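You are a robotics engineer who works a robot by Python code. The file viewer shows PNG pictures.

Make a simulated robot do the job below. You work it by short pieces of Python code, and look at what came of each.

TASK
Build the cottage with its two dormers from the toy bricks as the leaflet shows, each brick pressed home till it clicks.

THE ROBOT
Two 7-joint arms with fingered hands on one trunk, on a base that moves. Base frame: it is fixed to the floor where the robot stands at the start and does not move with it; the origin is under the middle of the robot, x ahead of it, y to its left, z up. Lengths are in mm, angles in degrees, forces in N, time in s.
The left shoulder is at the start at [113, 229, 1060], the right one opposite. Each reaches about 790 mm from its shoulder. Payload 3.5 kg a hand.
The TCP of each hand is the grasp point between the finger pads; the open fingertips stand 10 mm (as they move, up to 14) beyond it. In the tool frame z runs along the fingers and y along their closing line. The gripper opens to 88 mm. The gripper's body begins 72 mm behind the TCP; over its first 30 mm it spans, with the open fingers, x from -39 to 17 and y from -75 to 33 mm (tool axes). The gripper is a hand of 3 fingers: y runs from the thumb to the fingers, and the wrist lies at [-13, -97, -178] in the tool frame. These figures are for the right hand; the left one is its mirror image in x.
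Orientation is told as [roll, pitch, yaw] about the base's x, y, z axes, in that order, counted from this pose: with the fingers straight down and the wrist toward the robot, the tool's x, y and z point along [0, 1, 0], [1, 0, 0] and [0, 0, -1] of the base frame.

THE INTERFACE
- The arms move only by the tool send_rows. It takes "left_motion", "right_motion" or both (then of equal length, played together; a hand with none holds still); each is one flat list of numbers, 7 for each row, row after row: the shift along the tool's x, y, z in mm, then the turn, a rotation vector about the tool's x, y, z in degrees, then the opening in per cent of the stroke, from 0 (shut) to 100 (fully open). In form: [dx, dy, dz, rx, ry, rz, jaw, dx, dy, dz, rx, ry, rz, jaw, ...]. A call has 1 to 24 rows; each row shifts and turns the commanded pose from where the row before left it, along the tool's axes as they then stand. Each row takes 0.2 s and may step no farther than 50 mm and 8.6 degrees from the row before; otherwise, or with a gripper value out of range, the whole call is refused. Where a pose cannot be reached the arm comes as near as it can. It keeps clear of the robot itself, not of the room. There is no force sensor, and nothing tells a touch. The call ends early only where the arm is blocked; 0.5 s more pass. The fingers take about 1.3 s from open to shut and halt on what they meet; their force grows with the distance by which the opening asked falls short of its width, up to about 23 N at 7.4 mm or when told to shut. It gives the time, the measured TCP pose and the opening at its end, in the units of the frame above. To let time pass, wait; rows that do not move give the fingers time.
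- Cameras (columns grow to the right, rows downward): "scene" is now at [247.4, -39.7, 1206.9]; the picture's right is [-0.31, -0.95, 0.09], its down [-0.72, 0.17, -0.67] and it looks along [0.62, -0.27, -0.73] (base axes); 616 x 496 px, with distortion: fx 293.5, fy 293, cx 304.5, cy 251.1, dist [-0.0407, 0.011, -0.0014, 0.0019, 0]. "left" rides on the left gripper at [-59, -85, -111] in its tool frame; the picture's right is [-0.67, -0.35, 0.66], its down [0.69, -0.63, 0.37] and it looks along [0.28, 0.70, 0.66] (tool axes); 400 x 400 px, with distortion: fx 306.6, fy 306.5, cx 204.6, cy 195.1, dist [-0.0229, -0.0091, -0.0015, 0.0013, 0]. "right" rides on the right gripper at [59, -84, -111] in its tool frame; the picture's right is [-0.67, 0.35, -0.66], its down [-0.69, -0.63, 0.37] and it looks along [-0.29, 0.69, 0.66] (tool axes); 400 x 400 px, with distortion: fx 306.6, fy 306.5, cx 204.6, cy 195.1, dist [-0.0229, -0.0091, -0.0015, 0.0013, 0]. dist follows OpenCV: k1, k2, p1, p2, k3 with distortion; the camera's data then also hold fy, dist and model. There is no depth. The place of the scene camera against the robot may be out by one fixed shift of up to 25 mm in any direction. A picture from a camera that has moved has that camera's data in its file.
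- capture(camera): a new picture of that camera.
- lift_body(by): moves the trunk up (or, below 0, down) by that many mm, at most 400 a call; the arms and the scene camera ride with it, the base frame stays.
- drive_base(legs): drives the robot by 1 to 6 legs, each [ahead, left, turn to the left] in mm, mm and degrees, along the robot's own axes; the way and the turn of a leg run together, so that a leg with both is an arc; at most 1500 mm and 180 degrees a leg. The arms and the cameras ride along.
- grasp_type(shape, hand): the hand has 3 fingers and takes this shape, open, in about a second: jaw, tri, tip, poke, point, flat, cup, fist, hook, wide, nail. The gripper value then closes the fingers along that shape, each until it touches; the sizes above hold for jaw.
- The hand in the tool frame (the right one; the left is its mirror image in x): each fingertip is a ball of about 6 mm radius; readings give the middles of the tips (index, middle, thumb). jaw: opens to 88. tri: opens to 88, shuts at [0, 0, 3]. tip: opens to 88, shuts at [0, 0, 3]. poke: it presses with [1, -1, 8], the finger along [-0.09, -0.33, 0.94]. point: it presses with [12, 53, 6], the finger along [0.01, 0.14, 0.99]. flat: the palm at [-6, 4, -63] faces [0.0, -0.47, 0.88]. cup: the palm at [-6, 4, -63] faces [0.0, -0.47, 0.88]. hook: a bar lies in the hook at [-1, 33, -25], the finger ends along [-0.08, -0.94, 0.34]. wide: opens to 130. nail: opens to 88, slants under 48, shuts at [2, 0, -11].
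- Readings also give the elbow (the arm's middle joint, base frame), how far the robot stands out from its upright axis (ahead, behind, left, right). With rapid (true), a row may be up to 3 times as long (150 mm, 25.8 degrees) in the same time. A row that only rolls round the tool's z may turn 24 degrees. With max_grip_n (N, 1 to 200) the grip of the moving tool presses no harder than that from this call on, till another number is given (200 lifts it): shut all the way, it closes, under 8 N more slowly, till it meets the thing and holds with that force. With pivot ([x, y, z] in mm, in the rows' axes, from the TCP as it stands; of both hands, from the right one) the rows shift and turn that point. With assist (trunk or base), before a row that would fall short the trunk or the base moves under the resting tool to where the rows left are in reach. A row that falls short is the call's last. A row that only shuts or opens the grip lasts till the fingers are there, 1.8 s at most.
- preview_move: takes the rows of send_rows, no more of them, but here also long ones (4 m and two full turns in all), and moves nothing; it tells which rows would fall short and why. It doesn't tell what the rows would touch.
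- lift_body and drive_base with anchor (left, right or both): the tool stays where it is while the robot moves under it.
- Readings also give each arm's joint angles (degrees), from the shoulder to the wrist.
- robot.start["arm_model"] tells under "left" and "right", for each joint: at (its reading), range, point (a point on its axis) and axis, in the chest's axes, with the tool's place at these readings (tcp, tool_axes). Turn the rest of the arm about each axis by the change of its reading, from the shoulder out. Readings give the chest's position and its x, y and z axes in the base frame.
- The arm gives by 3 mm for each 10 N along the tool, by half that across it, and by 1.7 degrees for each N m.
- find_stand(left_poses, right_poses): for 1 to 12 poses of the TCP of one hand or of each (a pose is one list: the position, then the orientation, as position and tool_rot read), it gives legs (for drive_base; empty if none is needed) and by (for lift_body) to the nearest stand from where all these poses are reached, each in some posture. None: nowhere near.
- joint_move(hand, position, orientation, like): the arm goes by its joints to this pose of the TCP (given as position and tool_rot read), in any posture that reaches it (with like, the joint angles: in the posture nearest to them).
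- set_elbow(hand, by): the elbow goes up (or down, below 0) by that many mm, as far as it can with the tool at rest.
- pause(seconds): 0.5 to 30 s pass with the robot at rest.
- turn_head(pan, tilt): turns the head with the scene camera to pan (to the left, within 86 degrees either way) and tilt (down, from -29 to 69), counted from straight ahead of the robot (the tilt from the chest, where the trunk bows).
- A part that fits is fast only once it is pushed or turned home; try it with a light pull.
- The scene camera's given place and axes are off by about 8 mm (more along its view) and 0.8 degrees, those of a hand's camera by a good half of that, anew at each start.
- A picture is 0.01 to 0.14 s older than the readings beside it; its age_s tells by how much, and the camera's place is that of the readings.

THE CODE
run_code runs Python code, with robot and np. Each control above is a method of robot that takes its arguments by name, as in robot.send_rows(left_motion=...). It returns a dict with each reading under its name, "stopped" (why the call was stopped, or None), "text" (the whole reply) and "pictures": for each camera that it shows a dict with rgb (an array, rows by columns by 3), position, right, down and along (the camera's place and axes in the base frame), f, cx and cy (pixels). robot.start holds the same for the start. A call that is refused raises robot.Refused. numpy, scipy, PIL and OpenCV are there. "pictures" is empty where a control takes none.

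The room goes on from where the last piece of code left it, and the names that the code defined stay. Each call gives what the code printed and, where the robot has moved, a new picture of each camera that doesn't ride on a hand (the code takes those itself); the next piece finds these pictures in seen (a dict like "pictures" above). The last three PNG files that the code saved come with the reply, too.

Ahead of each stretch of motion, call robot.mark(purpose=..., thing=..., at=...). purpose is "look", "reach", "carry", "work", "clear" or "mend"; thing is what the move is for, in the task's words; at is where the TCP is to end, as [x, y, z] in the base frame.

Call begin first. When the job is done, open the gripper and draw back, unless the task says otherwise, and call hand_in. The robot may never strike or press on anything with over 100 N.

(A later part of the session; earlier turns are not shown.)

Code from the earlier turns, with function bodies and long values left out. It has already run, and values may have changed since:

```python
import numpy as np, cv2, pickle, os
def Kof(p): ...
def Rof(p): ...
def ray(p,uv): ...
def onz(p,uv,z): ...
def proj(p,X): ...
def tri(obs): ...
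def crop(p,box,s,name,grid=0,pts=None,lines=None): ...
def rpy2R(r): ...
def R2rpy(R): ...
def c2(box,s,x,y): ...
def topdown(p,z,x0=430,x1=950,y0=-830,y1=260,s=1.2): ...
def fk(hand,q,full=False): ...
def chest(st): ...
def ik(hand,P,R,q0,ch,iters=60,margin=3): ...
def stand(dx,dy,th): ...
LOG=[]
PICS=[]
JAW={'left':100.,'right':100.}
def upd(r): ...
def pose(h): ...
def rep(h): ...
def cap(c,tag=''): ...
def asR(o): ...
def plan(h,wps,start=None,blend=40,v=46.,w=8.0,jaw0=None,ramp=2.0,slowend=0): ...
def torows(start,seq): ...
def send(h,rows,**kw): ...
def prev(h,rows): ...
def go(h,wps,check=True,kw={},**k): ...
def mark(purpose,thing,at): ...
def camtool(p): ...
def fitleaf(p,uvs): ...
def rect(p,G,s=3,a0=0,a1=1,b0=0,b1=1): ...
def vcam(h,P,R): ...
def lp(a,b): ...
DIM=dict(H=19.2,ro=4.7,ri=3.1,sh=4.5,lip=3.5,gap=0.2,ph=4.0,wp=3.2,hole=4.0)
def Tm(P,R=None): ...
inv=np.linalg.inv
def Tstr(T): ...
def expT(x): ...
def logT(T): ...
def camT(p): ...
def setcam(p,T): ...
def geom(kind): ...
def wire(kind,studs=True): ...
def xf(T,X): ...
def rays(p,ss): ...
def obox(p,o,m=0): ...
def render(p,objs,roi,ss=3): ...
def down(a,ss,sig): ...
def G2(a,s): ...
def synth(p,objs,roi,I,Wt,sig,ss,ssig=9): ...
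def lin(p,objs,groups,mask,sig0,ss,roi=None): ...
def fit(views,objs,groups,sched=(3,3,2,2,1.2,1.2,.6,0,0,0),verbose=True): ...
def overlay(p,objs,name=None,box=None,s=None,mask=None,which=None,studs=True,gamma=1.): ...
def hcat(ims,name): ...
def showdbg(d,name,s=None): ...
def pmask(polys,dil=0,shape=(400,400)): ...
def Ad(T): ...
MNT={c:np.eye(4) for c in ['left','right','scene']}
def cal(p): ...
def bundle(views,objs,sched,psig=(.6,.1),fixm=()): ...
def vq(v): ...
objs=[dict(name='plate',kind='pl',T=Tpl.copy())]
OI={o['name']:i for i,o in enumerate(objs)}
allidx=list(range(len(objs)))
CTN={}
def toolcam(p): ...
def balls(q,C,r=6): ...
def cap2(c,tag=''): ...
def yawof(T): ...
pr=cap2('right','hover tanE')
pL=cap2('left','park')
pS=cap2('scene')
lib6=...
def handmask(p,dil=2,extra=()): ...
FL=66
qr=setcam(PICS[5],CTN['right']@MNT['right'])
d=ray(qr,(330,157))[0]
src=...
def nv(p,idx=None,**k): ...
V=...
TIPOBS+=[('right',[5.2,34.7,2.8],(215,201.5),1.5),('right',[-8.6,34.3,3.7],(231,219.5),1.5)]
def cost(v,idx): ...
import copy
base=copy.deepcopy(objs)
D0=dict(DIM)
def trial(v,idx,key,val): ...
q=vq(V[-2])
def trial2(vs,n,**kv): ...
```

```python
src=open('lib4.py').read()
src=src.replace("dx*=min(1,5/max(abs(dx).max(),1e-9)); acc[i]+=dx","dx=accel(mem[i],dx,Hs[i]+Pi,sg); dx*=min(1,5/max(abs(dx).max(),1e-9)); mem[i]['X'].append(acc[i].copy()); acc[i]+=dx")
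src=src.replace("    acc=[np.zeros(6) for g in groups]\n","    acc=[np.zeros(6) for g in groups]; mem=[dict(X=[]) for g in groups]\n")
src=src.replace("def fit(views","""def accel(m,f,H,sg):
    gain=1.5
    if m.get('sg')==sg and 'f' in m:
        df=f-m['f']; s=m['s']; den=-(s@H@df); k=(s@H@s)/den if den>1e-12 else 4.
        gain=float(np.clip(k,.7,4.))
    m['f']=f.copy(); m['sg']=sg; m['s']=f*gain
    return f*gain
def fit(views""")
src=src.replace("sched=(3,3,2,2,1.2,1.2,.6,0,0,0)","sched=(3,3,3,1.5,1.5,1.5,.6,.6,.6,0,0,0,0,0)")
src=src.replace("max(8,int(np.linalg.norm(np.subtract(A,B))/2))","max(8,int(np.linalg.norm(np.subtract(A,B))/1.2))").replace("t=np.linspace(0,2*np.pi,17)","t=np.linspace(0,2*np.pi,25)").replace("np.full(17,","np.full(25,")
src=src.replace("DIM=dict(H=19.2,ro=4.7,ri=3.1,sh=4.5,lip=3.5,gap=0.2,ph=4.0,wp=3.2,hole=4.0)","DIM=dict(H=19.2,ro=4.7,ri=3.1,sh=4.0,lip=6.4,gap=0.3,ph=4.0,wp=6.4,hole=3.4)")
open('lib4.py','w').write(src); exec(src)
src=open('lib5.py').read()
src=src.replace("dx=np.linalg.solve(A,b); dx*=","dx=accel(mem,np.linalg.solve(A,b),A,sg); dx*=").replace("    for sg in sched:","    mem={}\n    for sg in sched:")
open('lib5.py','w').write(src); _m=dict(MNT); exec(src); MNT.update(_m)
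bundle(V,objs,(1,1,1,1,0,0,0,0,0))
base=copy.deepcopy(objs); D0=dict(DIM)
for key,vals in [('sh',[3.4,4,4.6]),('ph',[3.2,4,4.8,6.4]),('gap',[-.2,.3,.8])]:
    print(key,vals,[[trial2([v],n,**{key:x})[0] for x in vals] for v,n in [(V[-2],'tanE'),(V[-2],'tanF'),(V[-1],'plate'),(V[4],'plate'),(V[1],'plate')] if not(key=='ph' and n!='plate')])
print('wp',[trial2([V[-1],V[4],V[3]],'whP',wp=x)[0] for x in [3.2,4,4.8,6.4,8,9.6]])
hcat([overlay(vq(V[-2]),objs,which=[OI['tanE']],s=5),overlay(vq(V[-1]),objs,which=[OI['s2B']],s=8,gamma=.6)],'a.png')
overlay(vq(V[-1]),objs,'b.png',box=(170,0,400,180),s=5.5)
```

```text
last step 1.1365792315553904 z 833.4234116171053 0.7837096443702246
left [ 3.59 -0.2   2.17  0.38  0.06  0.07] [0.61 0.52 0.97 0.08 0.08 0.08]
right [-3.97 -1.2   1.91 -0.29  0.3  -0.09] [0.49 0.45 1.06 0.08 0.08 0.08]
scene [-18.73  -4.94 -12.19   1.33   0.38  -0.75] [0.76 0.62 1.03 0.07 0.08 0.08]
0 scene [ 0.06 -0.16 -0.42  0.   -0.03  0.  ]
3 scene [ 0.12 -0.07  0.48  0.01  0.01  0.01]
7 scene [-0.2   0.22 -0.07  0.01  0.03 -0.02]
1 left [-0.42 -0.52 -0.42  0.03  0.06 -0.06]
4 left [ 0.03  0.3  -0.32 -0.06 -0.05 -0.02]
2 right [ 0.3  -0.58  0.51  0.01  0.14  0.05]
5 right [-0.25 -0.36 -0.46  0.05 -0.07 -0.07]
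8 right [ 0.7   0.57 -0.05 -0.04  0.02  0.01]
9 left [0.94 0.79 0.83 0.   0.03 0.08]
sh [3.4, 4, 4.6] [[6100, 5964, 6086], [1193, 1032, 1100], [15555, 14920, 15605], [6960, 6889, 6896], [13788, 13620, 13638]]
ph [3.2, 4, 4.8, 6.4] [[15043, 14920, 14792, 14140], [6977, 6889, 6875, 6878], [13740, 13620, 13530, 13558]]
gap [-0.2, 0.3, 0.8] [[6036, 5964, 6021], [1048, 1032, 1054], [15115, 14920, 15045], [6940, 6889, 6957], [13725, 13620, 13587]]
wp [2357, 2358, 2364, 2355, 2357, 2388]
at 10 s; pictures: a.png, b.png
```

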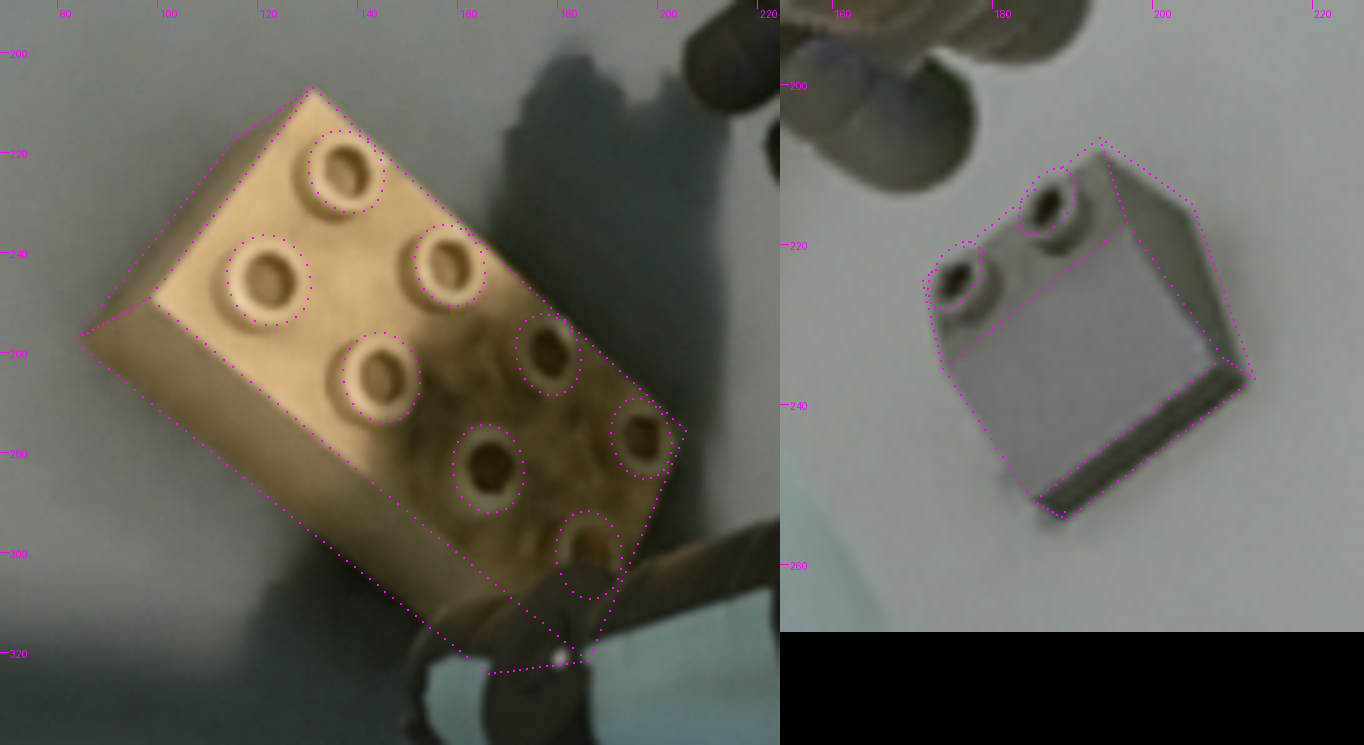

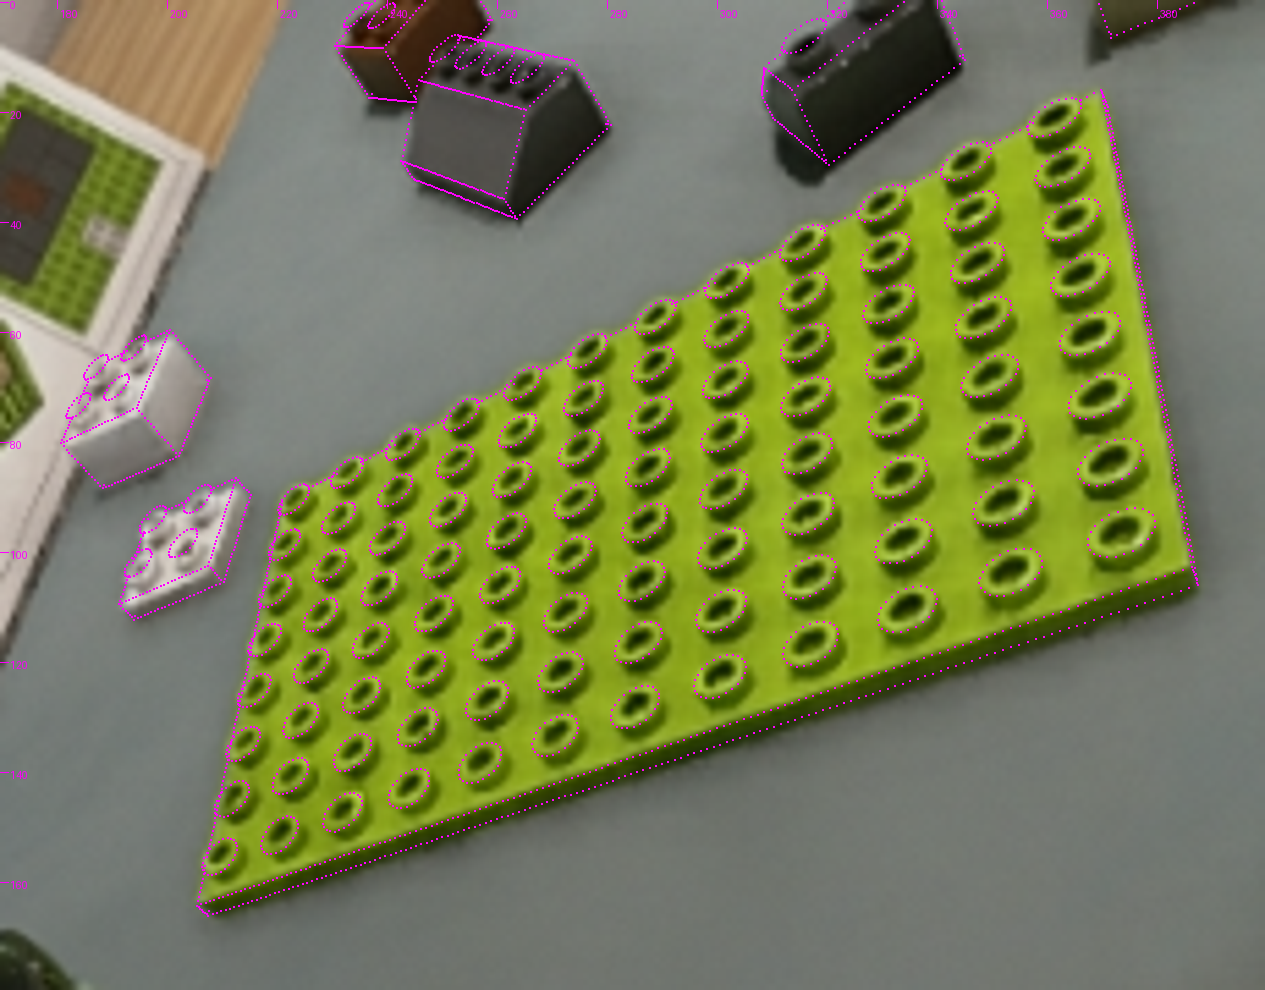

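```python
print([trial2([V[-1]],'plate',ph=x)[0] for x in [5.2,5.8,6.4,7,7.6]])
DIM['ph']=6.4
for o in objs: o['T'][2,3]-=1
bundle(V,objs,(1,1,1,1,1,.5,.5,.5,0,0,0,0))
for o in objs: print(o['name'],Tstr(o['T']))
hcat([overlay(vq(V[-2]),objs,which=[OI['tanE']],s=4),overlay(vq(V[-1]),objs,box=(170,0,400,180),s=3.5)],'a.png')
```

```text
[14649, 14375, 14140, 14078, 14178]
last step 0.21024156889853246 z 831.8494457009949 0.7790232721807433
left [ 3.26 -0.73  1.73  0.32  0.05  0.08] [0.6  0.51 0.96 0.08 0.08 0.08]
right [-3.95 -0.87  3.04 -0.27  0.29 -0.01] [0.48 0.44 1.05 0.08 0.08 0.08]
scene [-18.58  -5.16 -11.84   1.31   0.33  -0.66] [0.75 0.62 1.02 0.07 0.08 0.08]
0 scene [-0.23 -0.07 -0.38 -0.   -0.01  0.  ]
3 scene [ 0.21 -0.13  0.49  0.    0.    0.01]
7 scene [ 0.01  0.19 -0.12  0.01  0.01 -0.02]
1 left [-0.17 -0.34  0.18  0.09  0.04  0.  ]
4 left [-0.22 -0.08 -0.05 -0.03 -0.03 -0.02]
2 right [ 0.34 -0.3   0.04  0.01  0.1   0.05]
5 right [-0.22 -0.24 -0.31  0.03 -0.05 -0.05]
8 right [ 0.44  0.65  0.29 -0.06  0.01  0.  ]
9 left [ 0.59  0.69 -0.08 -0.07  0.    0.02]
plate [697.84 -4.33 831.85 | 0.00 0.00 12.18]
tanA [589.33 -126.22 831.85 | 0.00 0.00 3.10]
tanB [720.71 -291.14 831.85 | 0.00 0.00 46.18]
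tanC [913.00 -480.44 831.85 | 0.00 -0.00 88.13]
tanD [712.09 -579.96 831.85 | -0.00 -0.00 41.96]
tanE [602.30 -504.11 831.85 | 0.00 -0.00 78.55]
tanF [585.63 -648.16 831.85 | 0.00 0.00 -38.08]
redA [722.06 -374.12 831.85 | -0.00 0.00 -66.85]
redB [785.48 -463.75 831.85 | 0.00 0.00 -22.76]
blueR [757.18 -710.98 831.85 | -0.00 0.00 17.42]
s2A [672.03 -125.23 831.85 | 0.00 0.00 -145.56]
s2C [869.02 146.49 831.85 | 0.00 0.00 -58.94]
s2D [827.34 -558.43 831.85 | 0.00 -0.00 19.43]
s2E [675.34 -655.98 831.85 | 0.00 0.00 58.50]
s4 [778.28 -166.42 831.85 | 0.00 -0.00 -41.49]
s6 [876.82 -681.67 831.85 | 0.00 -0.00 98.46]
brA [828.96 -239.17 831.85 | -0.00 0.00 -35.95]
brB [808.12 -634.85 831.85 | -0.00 0.00 -39.13]
whA [883.89 -103.25 831.85 | -0.00 -0.00 2.87]
whB [827.42 -304.19 831.85 | -0.00 -0.00 -2.62]
whP [840.37 -41.36 831.85 | -0.00 -0.00 7.33]
blueL [536.55 129.16 831.85 | -0.00 0.00 11.82]
s2B [755.65 165.73 831.85 | 0.00 -0.00 42.25]
at 10 s; pictures: a.png
```

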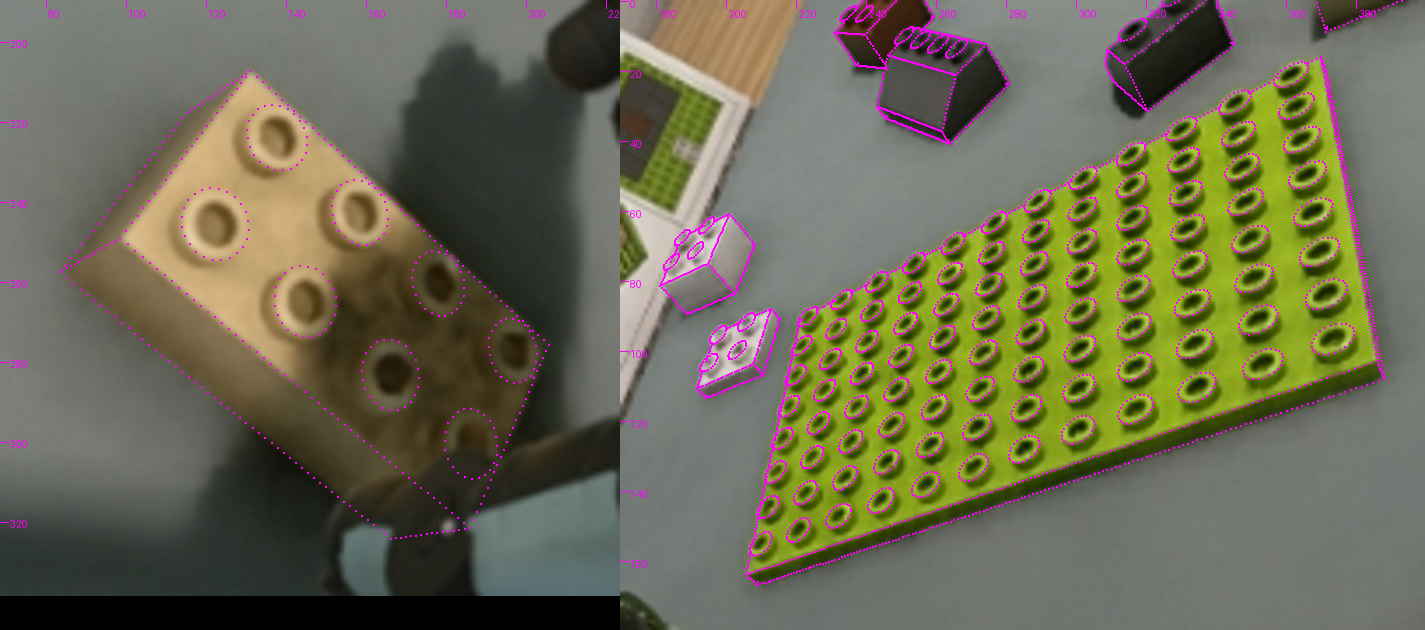

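```python
lib7 = r'''
def TC(h): return CTN[h]@MNT[h]
def tool_of(q): return camT(q)@inv(TC(q['cam']))
def PR(T): return T[:3,3].copy(),T[:3,:3].copy()
def grip(h,j,**kw):
    r=send(h,[[0,0,0,0,0,0,j]],**kw); rep(h); return r
RX=np.diag([1,-1,-1.])
def ob(n): return objs[OI[n]]
def save():
    pickle.dump(dict(objs=objs,MNT=MNT,CTN=CTN,DIM=DIM,JAW=JAW),open('state.pkl','wb'))
'''
open('lib7.py','w').write(lib7); exec(lib7)
ZT=objs[0]['T'][2,3]
Tt=tool_of(vq(V[-2])); Tb=ob('tanE')['T']; print(Tstr(Tt),Tstr(inv(Tt)@Tb))
R=rpy2R([0,0,yawof(Tb)-90]); P=Tb[:3,3]+R@np.array([1,.6,-15.8])
mark('reach','tan brick',P)
go('right',[(P,R,52)],start=PR(Tt),v=20)
p1=cap2('right','at tanE')
grip('right',0)
p2=cap2('right','grip tanE')
for p in [p1,p2]:
    o=[dict(ob('tanE'))]; g=[dict(idx=[0],T=o[0]['T'].copy(),sig=[5,5,5,3,3,5])]; q=cal(p); fit([(q,handmask(p))],o,g); print(Tstr(tool_of(q)),Tstr(inv(tool_of(q))@o[0]['T']))
    p['im']=overlay(q,o,box=(110,160,310,360),s=3.5,mask=handmask(p))
hcat([p1.pop('im'),p2.pop('im')],'a.png')
```

```text
[598.96 -505.39 888.73 | -179.89 0.13 78.80] [2.03 3.14 56.87 | 179.89 0.13 0.25]
5 rows; err [2.41 0.35 2.45]
right t 11.6 P [605.5, -502.9, 850.1] rot [0.4, -0.3, -11.3] w 44.5 tips [[4.7, 28.2, 2.3], [-9.5, 28.6, 3.5], [0.0, -28.7, 2.4]] q [70.4, 128.1, -75.0, 143.2, 66.1, -45.3, 86.0] stopped None
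right t 12.9 P [606.3, -502.5, 852.4] rot [0.3, -0.7, -11.2] w 20.1 tips [[5.5, 15.2, 3.8], [-10.0, 16.7, 4.4], [0.2, -21.2, 2.8]] q [70.4, 128.1, -74.7, 143.1, 66.4, -45.4, 85.9] stopped None
tanE [604.80 -504.61 832.06 | -0.71 -0.08 78.46] moved [-0.02 -2.58  0.23 -0.71 -0.08 -0.09] sd [0.2  0.34 0.33 0.36 0.35 0.28] last 0.00 md 6.5 n 7316
[605.02 -502.79 848.90 | 179.64 -0.42 78.75] [-1.95 0.04 16.83 | 179.65 -0.34 0.29]
tanE [602.00 -505.22 831.43 | -0.83 -0.47 78.74] moved [-1.11  0.04 -0.37 -0.83 -0.46  0.21] sd [0.21 0.34 0.39 0.39 0.4  0.27] last 0.07 md 6.7 n 5609
[604.17 -502.89 850.63 | 179.53 -0.35 78.81] [-2.82 -1.84 19.17 | 179.64 0.12 0.07]
at 13 s; pictures: scene, a.png
```

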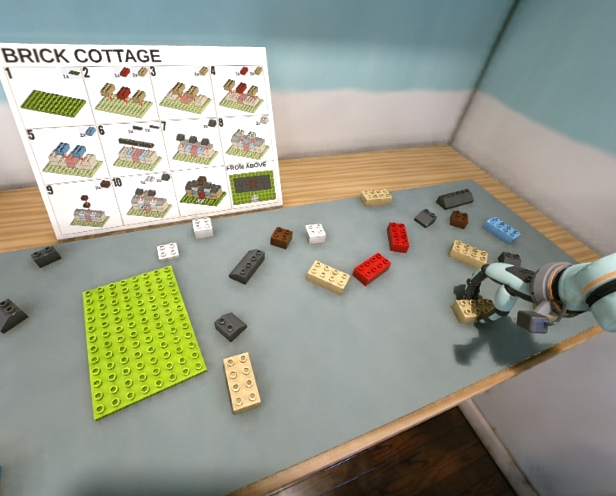

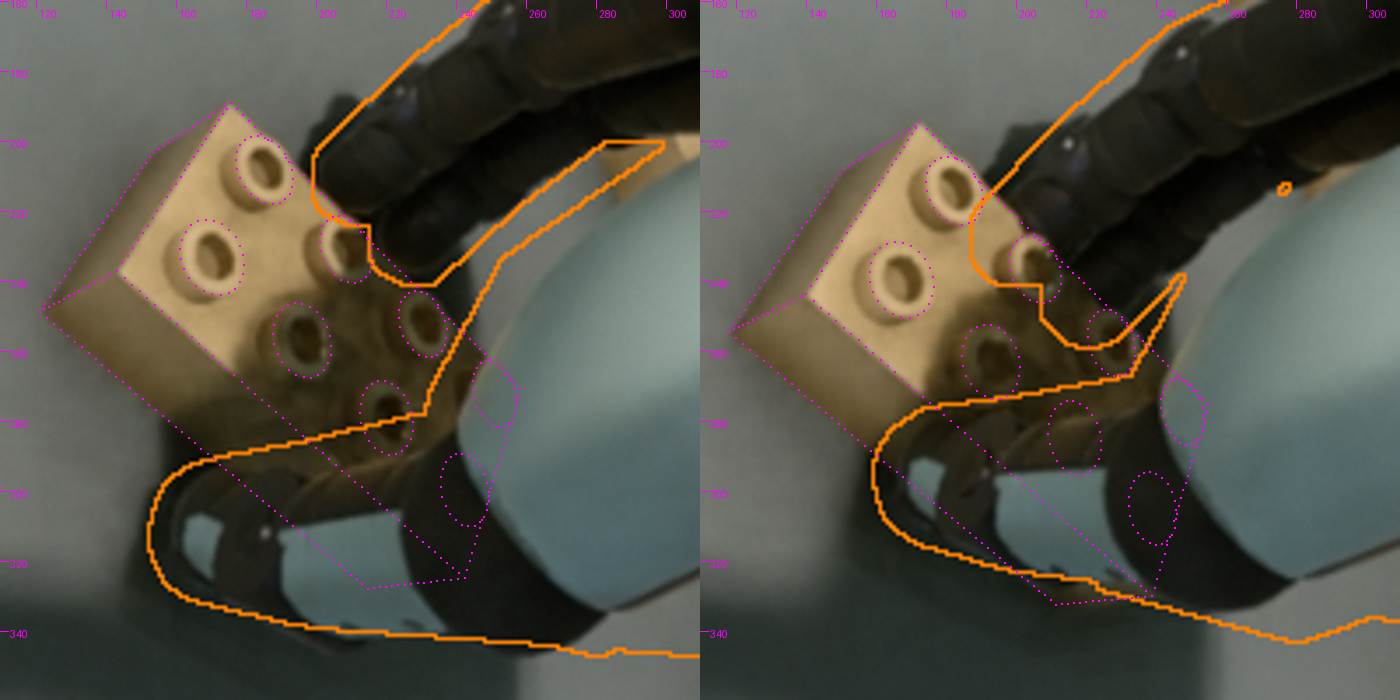

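```python
Tpl=objs[0]['T']; PH=DIM['ph']
def slot(u,v,layer,yaw): return Tm([u,v,PH+19.2*layer],yaw)
Tg=Tpl@slot(64,-16,0,90)
mark('carry','tan brick',Tg[:3,3]+[0,0,18])
P,R=pose('right')
go('right',[(P+[0,0,35],None,0)],v=15)
p3=cap2('right','lift tanE'); q=cal(p3)
Tin=inv(tool_of(cal(p2)))@o[0]['T']
o=[dict(ob('tanE'),T=tool_of(q)@Tin)]; g=[dict(idx=[0],T=o[0]['T'].copy(),sig=[5,5,5,5,5,5])]; fit([(q,handmask(p3))],o,g); Tin=inv(tool_of(q))@o[0]['T']; print(Tstr(Tin))
pS=cap2('scene')
hcat([overlay(q,o,box=(110,160,310,360),s=3.5,gamma=.7),crop(pS,(440,240,560,350),6,None)],'a.png')
```

```text
5 rows; err [-2.  -0.8 -4.4]
right t 14.4 P [604.3, -503.3, 883.0] rot [0.4, -0.4, -11.4] w 0.0 tips [[4.9, 5.3, 4.4], [-9.7, 3.3, 3.0], [-0.3, -6.9, 1.8]] q [71.2, 132.5, -68.8, 143.2, 79.0, -46.2, 77.8] stopped None
tanE [610.36 -512.57 854.29 | -4.20 -0.46 76.18] moved [ -6.11 -10.98  -9.25  -3.47   0.17  -2.46] sd [0.51 0.87 1.28 1.45 0.93 0.74] last 0.70 md 14.9 n 4173
[-9.04 9.33 28.21 | 176.14 0.04 2.55]
at 14 s; pictures: scene, a.png
```

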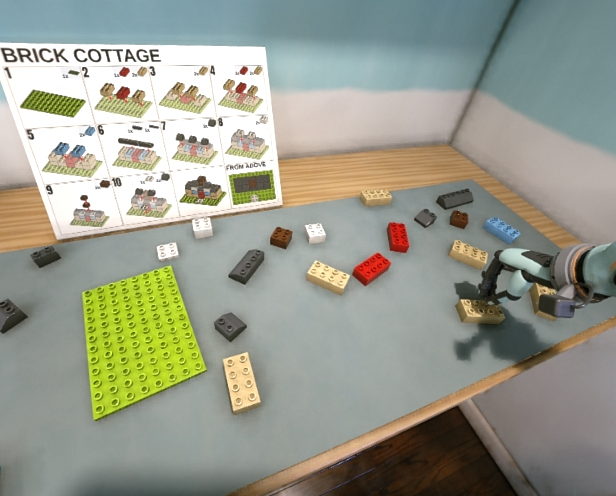

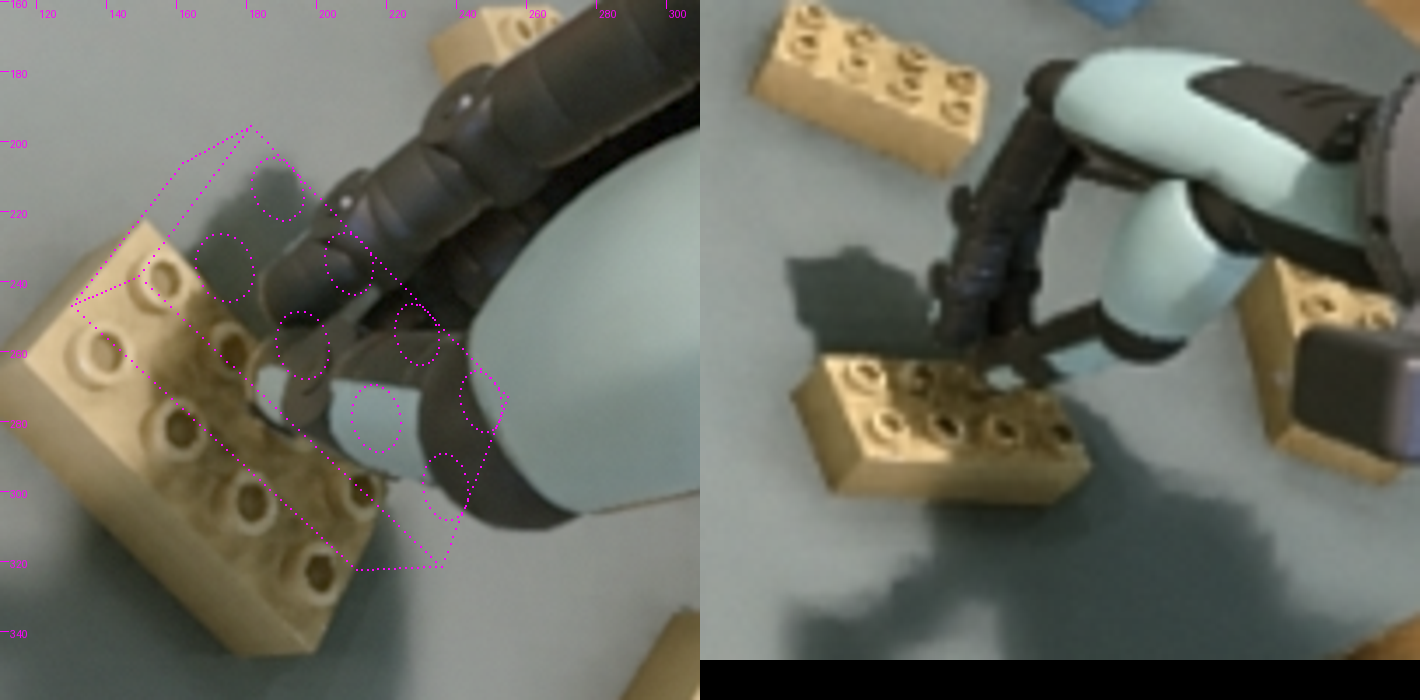

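```python
def tipsw(p,h): return xf(Tm(p['st'][h+'_position'],rpy2R(p['st'][h+'_tool_rot'])),p['st'][h+'_fingertips'])
gam=lambda p,g=.55:((p['rgb']/255.)**g*255).astype(np.uint8)
print([(p['id'],p['cam'],p['tag']) for p in PICS])
ims=[crop(gam(p3),(165,210,245,300),6,None,grid=10,lines=balls(toolcam(p3),p3['st']['right_fingertips'])),crop(gam(p1),(150,180,250,340),4,None,grid=10,lines=balls(toolcam(p1),p1['st']['right_fingertips'])),crop(gam(p2),(150,180,250,340),4,None,grid=10,lines=balls(toolcam(p2),p2['st']['right_fingertips']))]
hcat(ims,'a.png')
Sh=PICS[10]
ims=[crop(gam(pS),(460,260,530,330),8,None,grid=10,lines=balls(cal(pS),xf(tool_of(cal(p3)),p3['st']['right_fingertips']))),crop(gam(Sh),(460,250,540,330),8,None,grid=10,lines=balls(cal(Sh),xf(tool_of(cal(pr)),pr['st']['right_fingertips'])))]
hcat(ims,'b.png')
```

```text
[(0, 'scene', 'start'), (1, 'left', 'start'), (2, 'right', 'start'), (3, 'scene', 'stand'), (4, 'left', 'stand'), (5, 'right', 'stand'), (6, 'left', 'leaflet'), (7, 'scene', ''), (8, 'right', 'hover tanE'), (9, 'left', 'park'), (10, 'scene', ''), (11, 'right', 'at tanE'), (12, 'right', 'grip tanE'), (13, 'right', 'lift tanE'), (14, 'scene', '')]
at 14 s; pictures: a.png, b.png
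```

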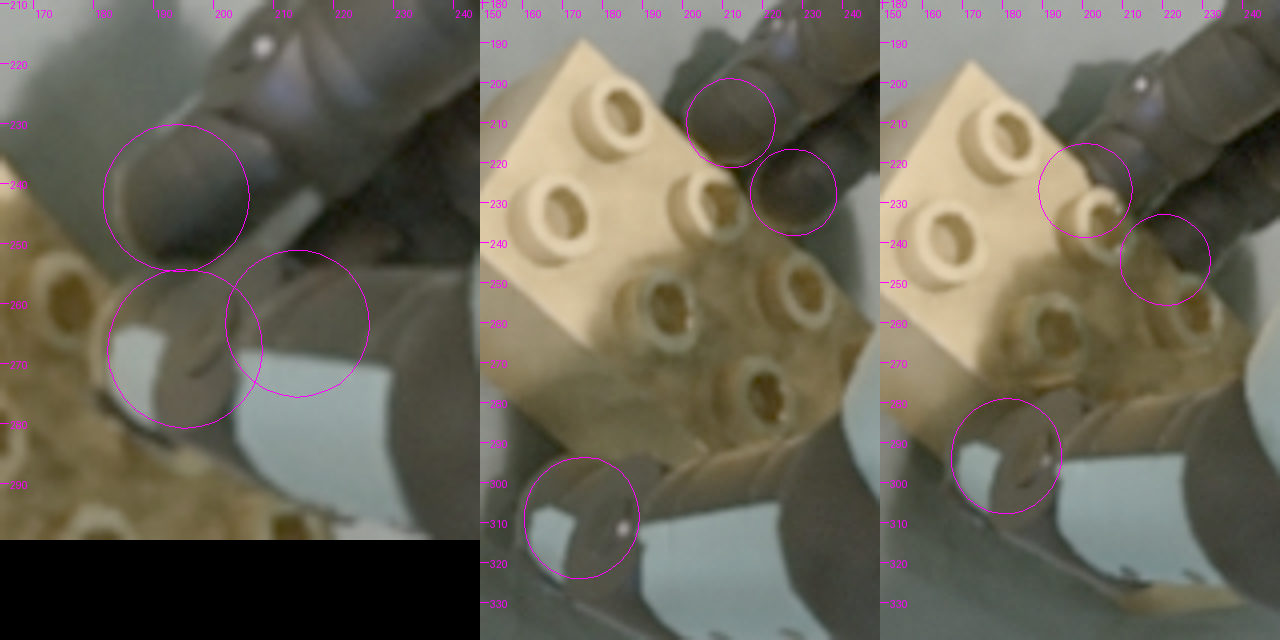

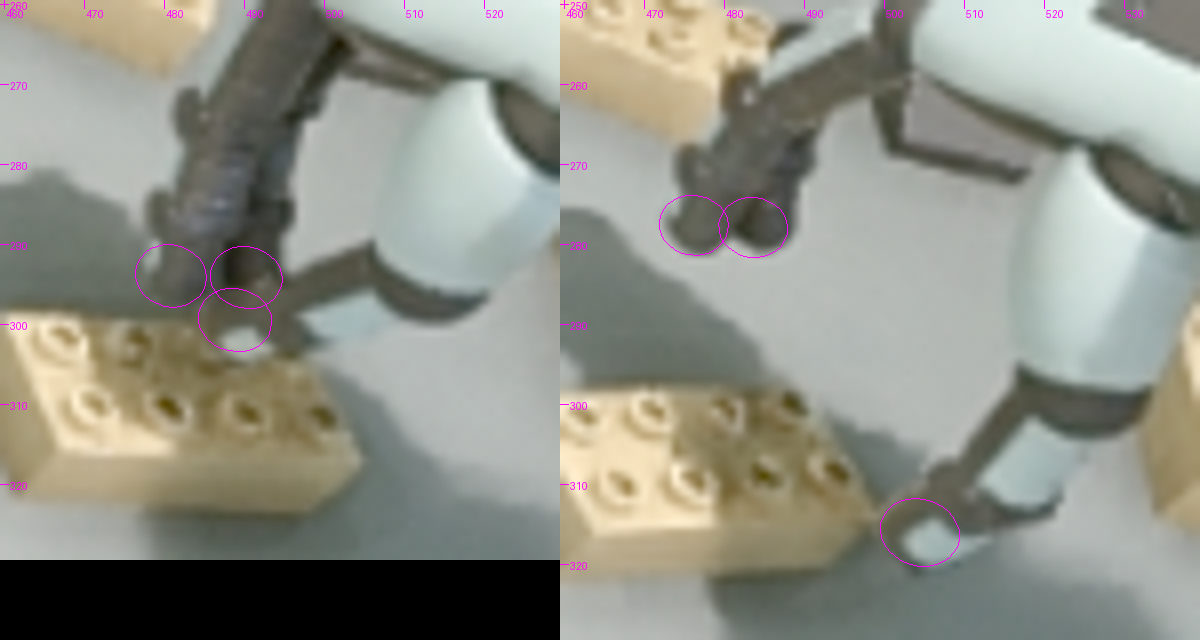

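```python
def locate(p,n,sig=(8,8,1.,.3,.3,8),sched=None,others=True,mask=None):
    q=cal(p); o=[dict(ob(n))]+([dict(x) for x in objs if x['name']!=n and np.linalg.norm(x['T'][:3,3]-ob(n)['T'][:3,3])<130] if others else [])
    g=[dict(idx=[0],T=o[0]['T'].copy(),sig=sig,name=n)]; fit([(q,handmask(p) if mask is None else mask)],o,g,**({'sched':sched} if sched else {})); return q,o
q,o=locate(p3,'tanE'); overlay(q,o,'a.png',which=[0],s=3,gamma=.7)
Tb=o[0]['T']; Tt=tool_of(q); print(Tstr(inv(Tt)@Tb))
assert g[0]['md']<30 and abs(Tb[2,3]-ZT)<2.5
R=rpy2R([0,0,yawof(Tb)-90]); P=Tb[:3,3]+R@np.array([1.5,.8,-12])
mark('mend','tan brick',P)
send('right',[[0,0,0,0,0,0,52]])
go('right',[(P,R,52)],start=PR(Tt),v=15)
p1=cap2('right','at tanE'); ob('tanE')['T']=Tb; q,o=locate(p1,'tanE'); print(Tstr(inv(tool_of(q))@o[0]['T']))
grip('right',0,max_grip_n=8)
p2=cap2('right','grip tanE'); q,o=locate(p2,'tanE',sig=(5,5,3,3,3,5)); print(Tstr(inv(tool_of(q))@o[0]['T']))
hcat([crop(gam(p1,.7),(110,160,310,360),3.5,None),overlay(q,o,box=(110,160,310,360),s=3.5,gamma=.7)],'b.png')
```

```text
tanE [598.40 -510.10 831.90 | -0.14 0.02 72.01] moved [-6.73  2.02  0.06 -0.14  0.02 -6.54] sd [0.17 0.23 0.34 0.25 0.24 0.23] last 0.00 md 7.8 n 7741
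[-9.11 -3.02 50.52 | -179.84 -0.46 6.71]
5 rows; err [ 1.28 -0.68  1.7 ]
right t 16.9 P [600.9, -509.6, 845.6] rot [0.1, -0.1, -18.3] w 43.7 tips [[5.2, 29.5, 4.3], [-10.1, 28.5, 3.7], [-0.1, -28.4, 2.9]] q [64.5, 127.9, -70.1, 144.1, 64.4, -50.1, 97.3] stopped None
tanE [599.17 -509.86 832.18 | -0.32 -0.13 71.99] moved [ 0.47 -0.66  0.28 -0.18 -0.14 -0.02] sd [0.15 0.28 0.3  0.23 0.22 0.26] last 0.00 md 6.6 n 7255
[-1.08 -0.30 12.52 | 179.54 0.03 -0.30]
right t 18.2 P [601.8, -509.4, 848.6] rot [0.0, -0.3, -18.2] w 15.9 tips [[6.2, 13.9, 5.1], [-9.3, 13.5, 3.9], [-0.3, -22.7, 3.3]] q [64.7, 128.1, -69.8, 144.0, 65.0, -50.1, 96.8] stopped None
tanE [595.91 -509.17 830.14 | -0.71 -0.39 67.49] moved [-0.03  2.67 -1.72 -0.6  -0.37 -4.52] sd [0.18 0.28 0.34 0.37 0.36 0.24] last 0.01 md 7.3 n 5759
[-1.29 -3.90 15.55 | 179.42 0.38 4.23]
at 18 s; pictures: scene, a.png, b.png
```

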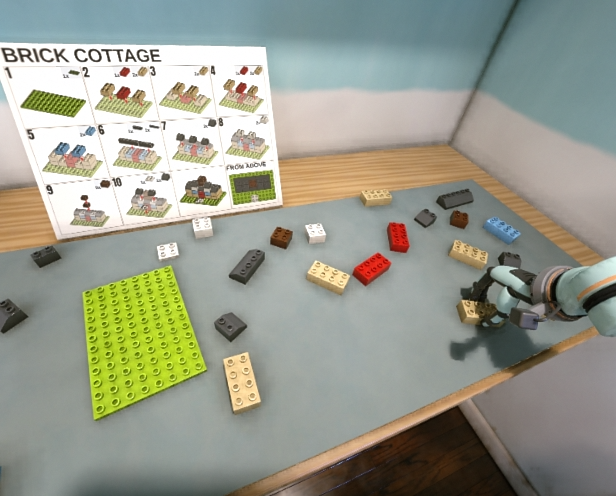

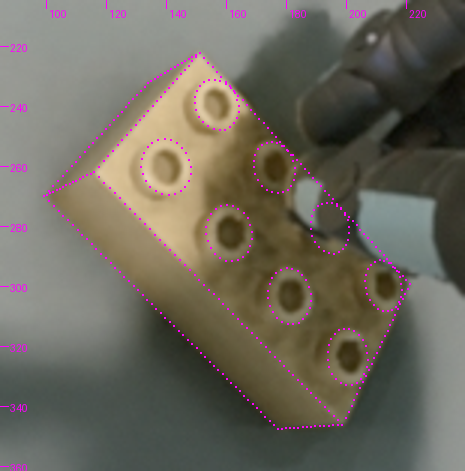

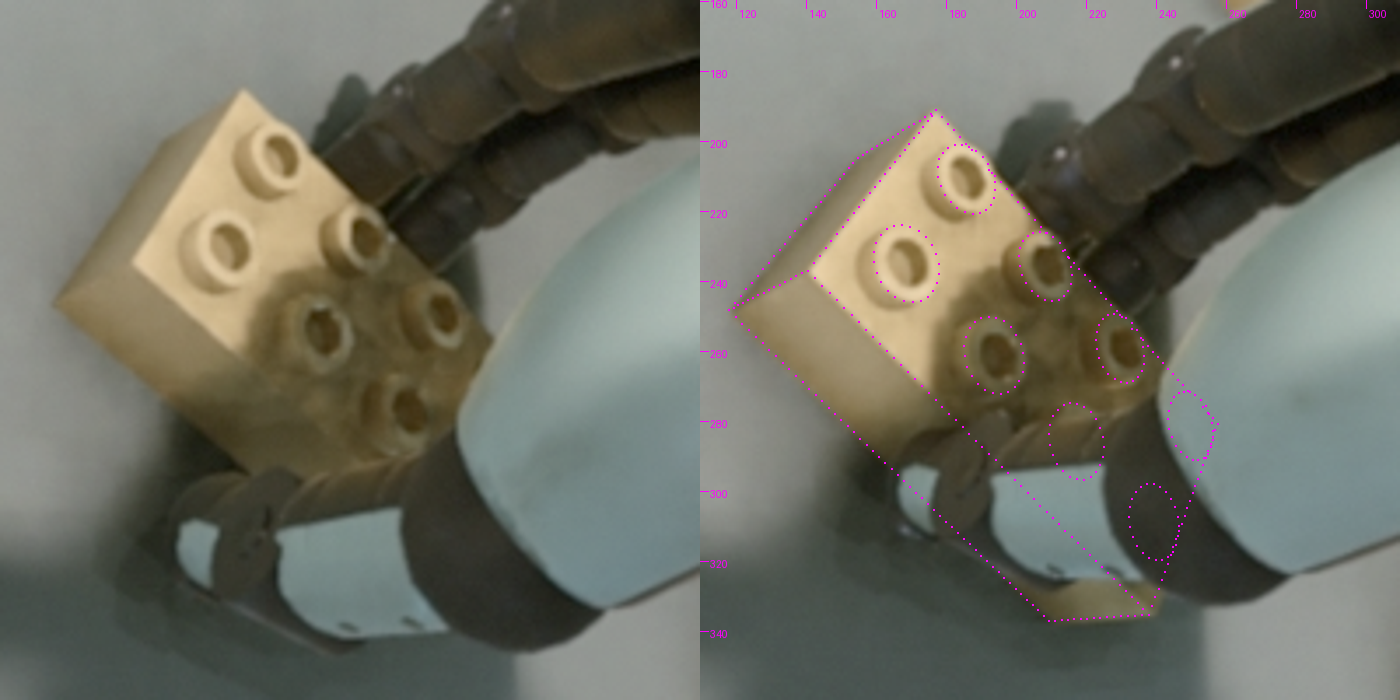

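```python
print(LOG[-1][2]['text'])
grip('right',29,max_grip_n=200)
p2=cap2('right','grip tanE'); ob('tanE')['T']=o[0]['T']; q,o=locate(p2,'tanE',sig=(5,5,3,3,3,5)); print(Tstr(inv(tool_of(q))@o[0]['T']))
crop(gam(p2,.7),(110,160,310,360),3.5,'a.png',lines=balls(toolcam(p2),p2['st']['right_fingertips']))
```

```text
clock: 18.2
left_position: [626.7, 214.3, 942.2]
left_tool_rot: [-5.2, -5.0, -42.9]
left_gripper_width: 87.6
left_shape: jaw
left_fingertips: [[-4.9, 48.6, 1.9], [8.8, 49.8, 2.2], [0.0, -50.0, 1.0]]
left_joint angles: [76.5, 124.3, -62.4, 127.5, 149.1, -47.2, -18.5]
left_elbow: [294.1, 402.0, 1162.0]
right_position: [601.8, -509.4, 848.6]
right_tool_rot: [0.0, -0.3, -18.2]
right_gripper_width: 15.9
right_shape: jaw
right_fingertips: [[6.2, 13.9, 5.1], [-9.3, 13.5, 3.9], [-0.3, -22.7, 3.3]]
right_joint angles: [64.7, 128.1, -69.8, 144.0, 65.0, -50.1, 96.8]
right_elbow: [285.1, -609.8, 1178.3]
right joints allow a turn about the tool's z of: [0.0, -20.0]
trunk travel left (down, up): [-125.0, 330.0]
robot x, y, heading: [203.1, -107.3, -0.1]
stands out: [481.0, 262.0, 585.0, 577.0]
chest position: [261.5, -105.9, 1039.4]
chest axes: [[0.9589, 0.0, -0.2838], [-0.0001, 1.0, -0.0005], [0.2838, 0.0005, 0.9589]]
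head pan, tilt: [-18.6, 31.8]
right t 19.1 P [600.8, -509.2, 846.4] rot [0.0, 0.0, -18.3] w 24.5 tips [[5.6, 19.5, 4.1], [-8.8, 19.9, 3.8], [-0.2, -22.1, 2.6]] q [64.6, 128.0, -70.0, 144.1, 64.6, -50.1, 97.1] stopped None
tanE [599.58 -510.23 830.48 | -1.49 -0.79 71.41] moved [ 0.37 -3.77  0.31 -0.68 -0.47  3.92] sd [0.21 0.44 0.44 0.44 0.39 0.33] last 0.01 md 7.7 n 5818
[-1.64 0.11 14.47 | 178.50 0.65 0.35]
at 19 s; pictures: scene, a.png
```

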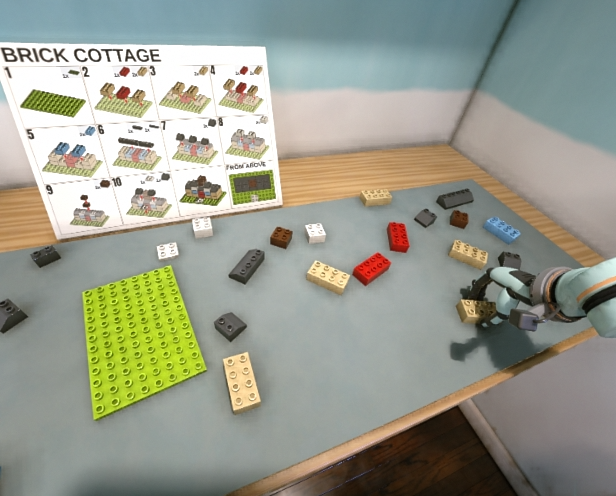

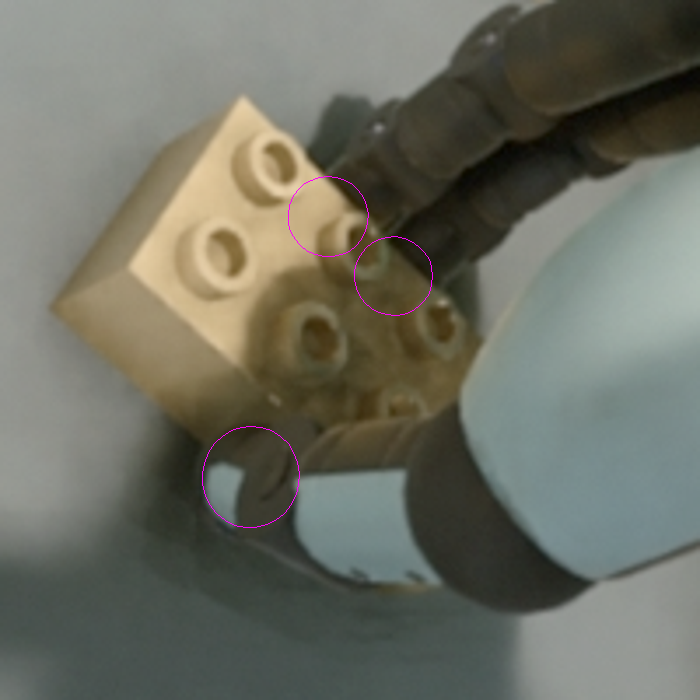

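```python
Tin=inv(tool_of(q))@o[0]['T']
mark('carry','tan brick',Tg[:3,3]+[0,0,15])
P,R=pose('right')
go('right',[(P+[0,0,28],None,None)],v=10)
def held(p,n,Tin,sig=(4,4,4,5,5,5),others=()):
    q=cal(p); o=[dict(ob(n),T=tool_of(q)@Tin)]+[dict(x) for x in others]; g=[dict(idx=[0],T=o[0]['T'].copy(),sig=sig,name=n)]; fit([(q,handmask(p))],o,g); Tn=inv(tool_of(q))@o[0]['T']; print('in hand',Tstr(Tn)); return q,o,Tn
p3=cap2('right','lift tanE'); q,o,Tn=held(p3,'tanE',Tin)
pS=cap2('scene')
hcat([overlay(q,o,box=(110,160,310,360),s=3.5,gamma=.7),crop(pS,(440,240,560,350),6,None)],'a.png')
```

```text
5 rows; err [ 0.1  0.3 -2.8]
right t 20.5 P [600.9, -508.9, 871.6] rot [0.0, 0.0, -18.3] w 23.6 tips [[5.2, 18.6, 3.5], [-9.3, 19.1, 3.9], [-0.4, -20.1, 2.9]] q [62.6, 131.8, -63.1, 144.0, 73.7, -49.1, 91.6] stopped None
tanE [602.50 -511.80 850.93 | 2.57 -6.33 72.45] moved [-0.37 -3.27 -7.27  4.13 -5.78  0.9 ] sd [0.48 1.02 0.93 1.2  0.7  0.77] last 0.68 md 17.5 n 5529
in hand [-1.52 3.36 21.84 | -177.43 6.41 -0.61]
at 20 s; pictures: scene, a.png
```

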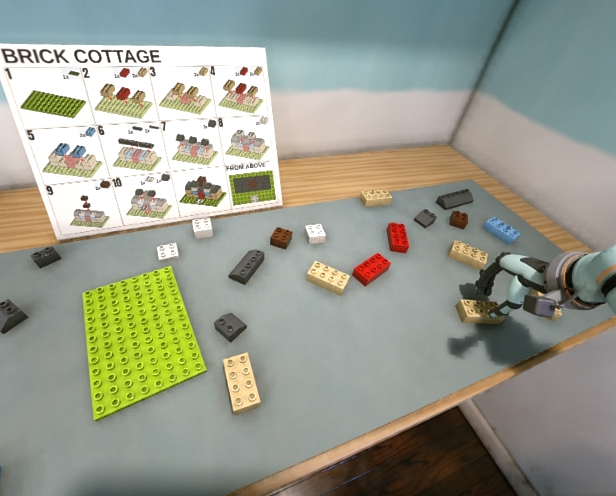

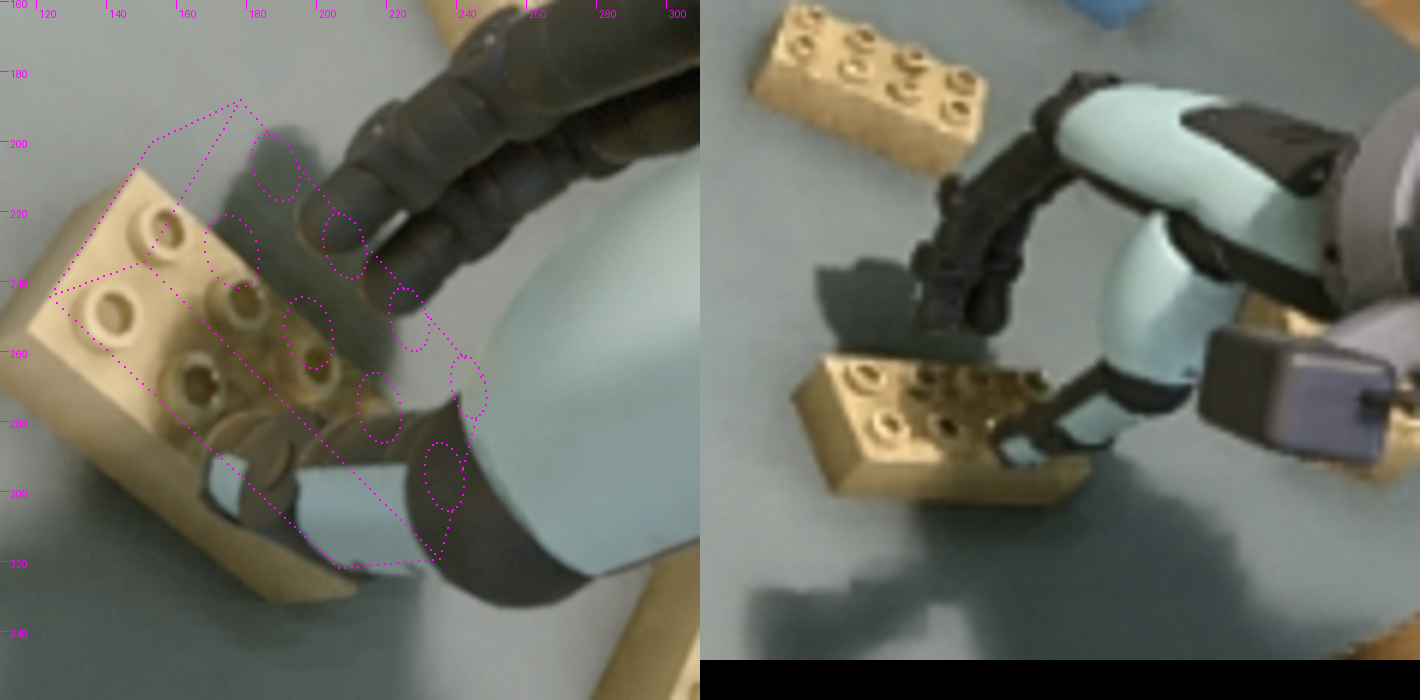

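```python
ob('tanE')['T']=Tm([599.5,-510.2,ZT],71.5); q,o=locate(p3,'tanE')
Tb=o[0]['T']; Tt=tool_of(q); ob('tanE')['T']=Tb
R=rpy2R([0,0,yawof(Tb)-90]); P=Tb[:3,3]+R@np.array([1.5,.3,-11.5])
mark('mend','tan brick',P)
send('right',[[0,0,0,0,0,0,48]])
go('right',[(P,R,48)],start=PR(Tt),v=12)
p1=cap2('right','at tanE'); q,o=locate(p1,'tanE'); print(Tstr(inv(tool_of(q))@o[0]['T']))
grip('right',0,max_grip_n=5)
p2=cap2('right','grip tanE'); q,o=locate(p2,'tanE',sig=(5,5,3,3,3,5)); Tin=inv(tool_of(q))@o[0]['T']; print(Tstr(Tin))
hcat([crop(gam(p1,.7),(110,160,310,360),3.5,None),overlay(q,o,box=(110,160,310,360),s=3.5,gamma=.7)],'b.png')
```

```text
tanE [598.74 -511.90 831.85 | -0.24 -0.11 72.09] moved [-1.84  0.22  0.   -0.24 -0.11  0.59] sd [0.15 0.23 0.34 0.23 0.24 0.21] last 0.00 md 6.4 n 6471
5 rows; err [ 0.31 -1.63  1.35]
right t 22.9 P [599.8, -512.2, 844.7] rot [0.1, 0.0, -18.3] w 40.7 tips [[5.3, 26.5, 4.0], [-9.1, 26.4, 4.0], [-0.3, -28.3, 2.5]] q [60.9, 128.4, -67.3, 143.8, 63.6, -48.5, 97.7] stopped None
tanE [598.52 -512.76 832.29 | -0.45 -0.12 71.92] moved [-0.88 -0.06  0.44 -0.21 -0.02 -0.16] sd [0.15 0.27 0.29 0.23 0.22 0.25] last 0.00 md 6.4 n 7283
[-0.06 -0.54 12.51 | 179.51 0.08 -0.31]
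right t 24.0 P [601.3, -511.8, 848.4] rot [0.0, -0.2, -18.3] w 20.2 tips [[5.2, 16.5, 4.3], [-8.9, 15.8, 4.6], [0.0, -20.8, 2.8]] q [61.0, 128.6, -67.0, 143.7, 64.1, -48.5, 97.4] stopped None
tanE [598.43 -510.28 830.49 | -1.23 -0.73 70.43] moved [ 1.46  0.83 -1.31 -0.99 -0.63 -1.64] sd [0.2  0.35 0.41 0.39 0.4  0.28] last 0.08 md 6.9 n 5701
[-0.51 -0.91 16.49 | 178.92 0.79 1.32]
at 24 s; pictures: scene, b.png
```

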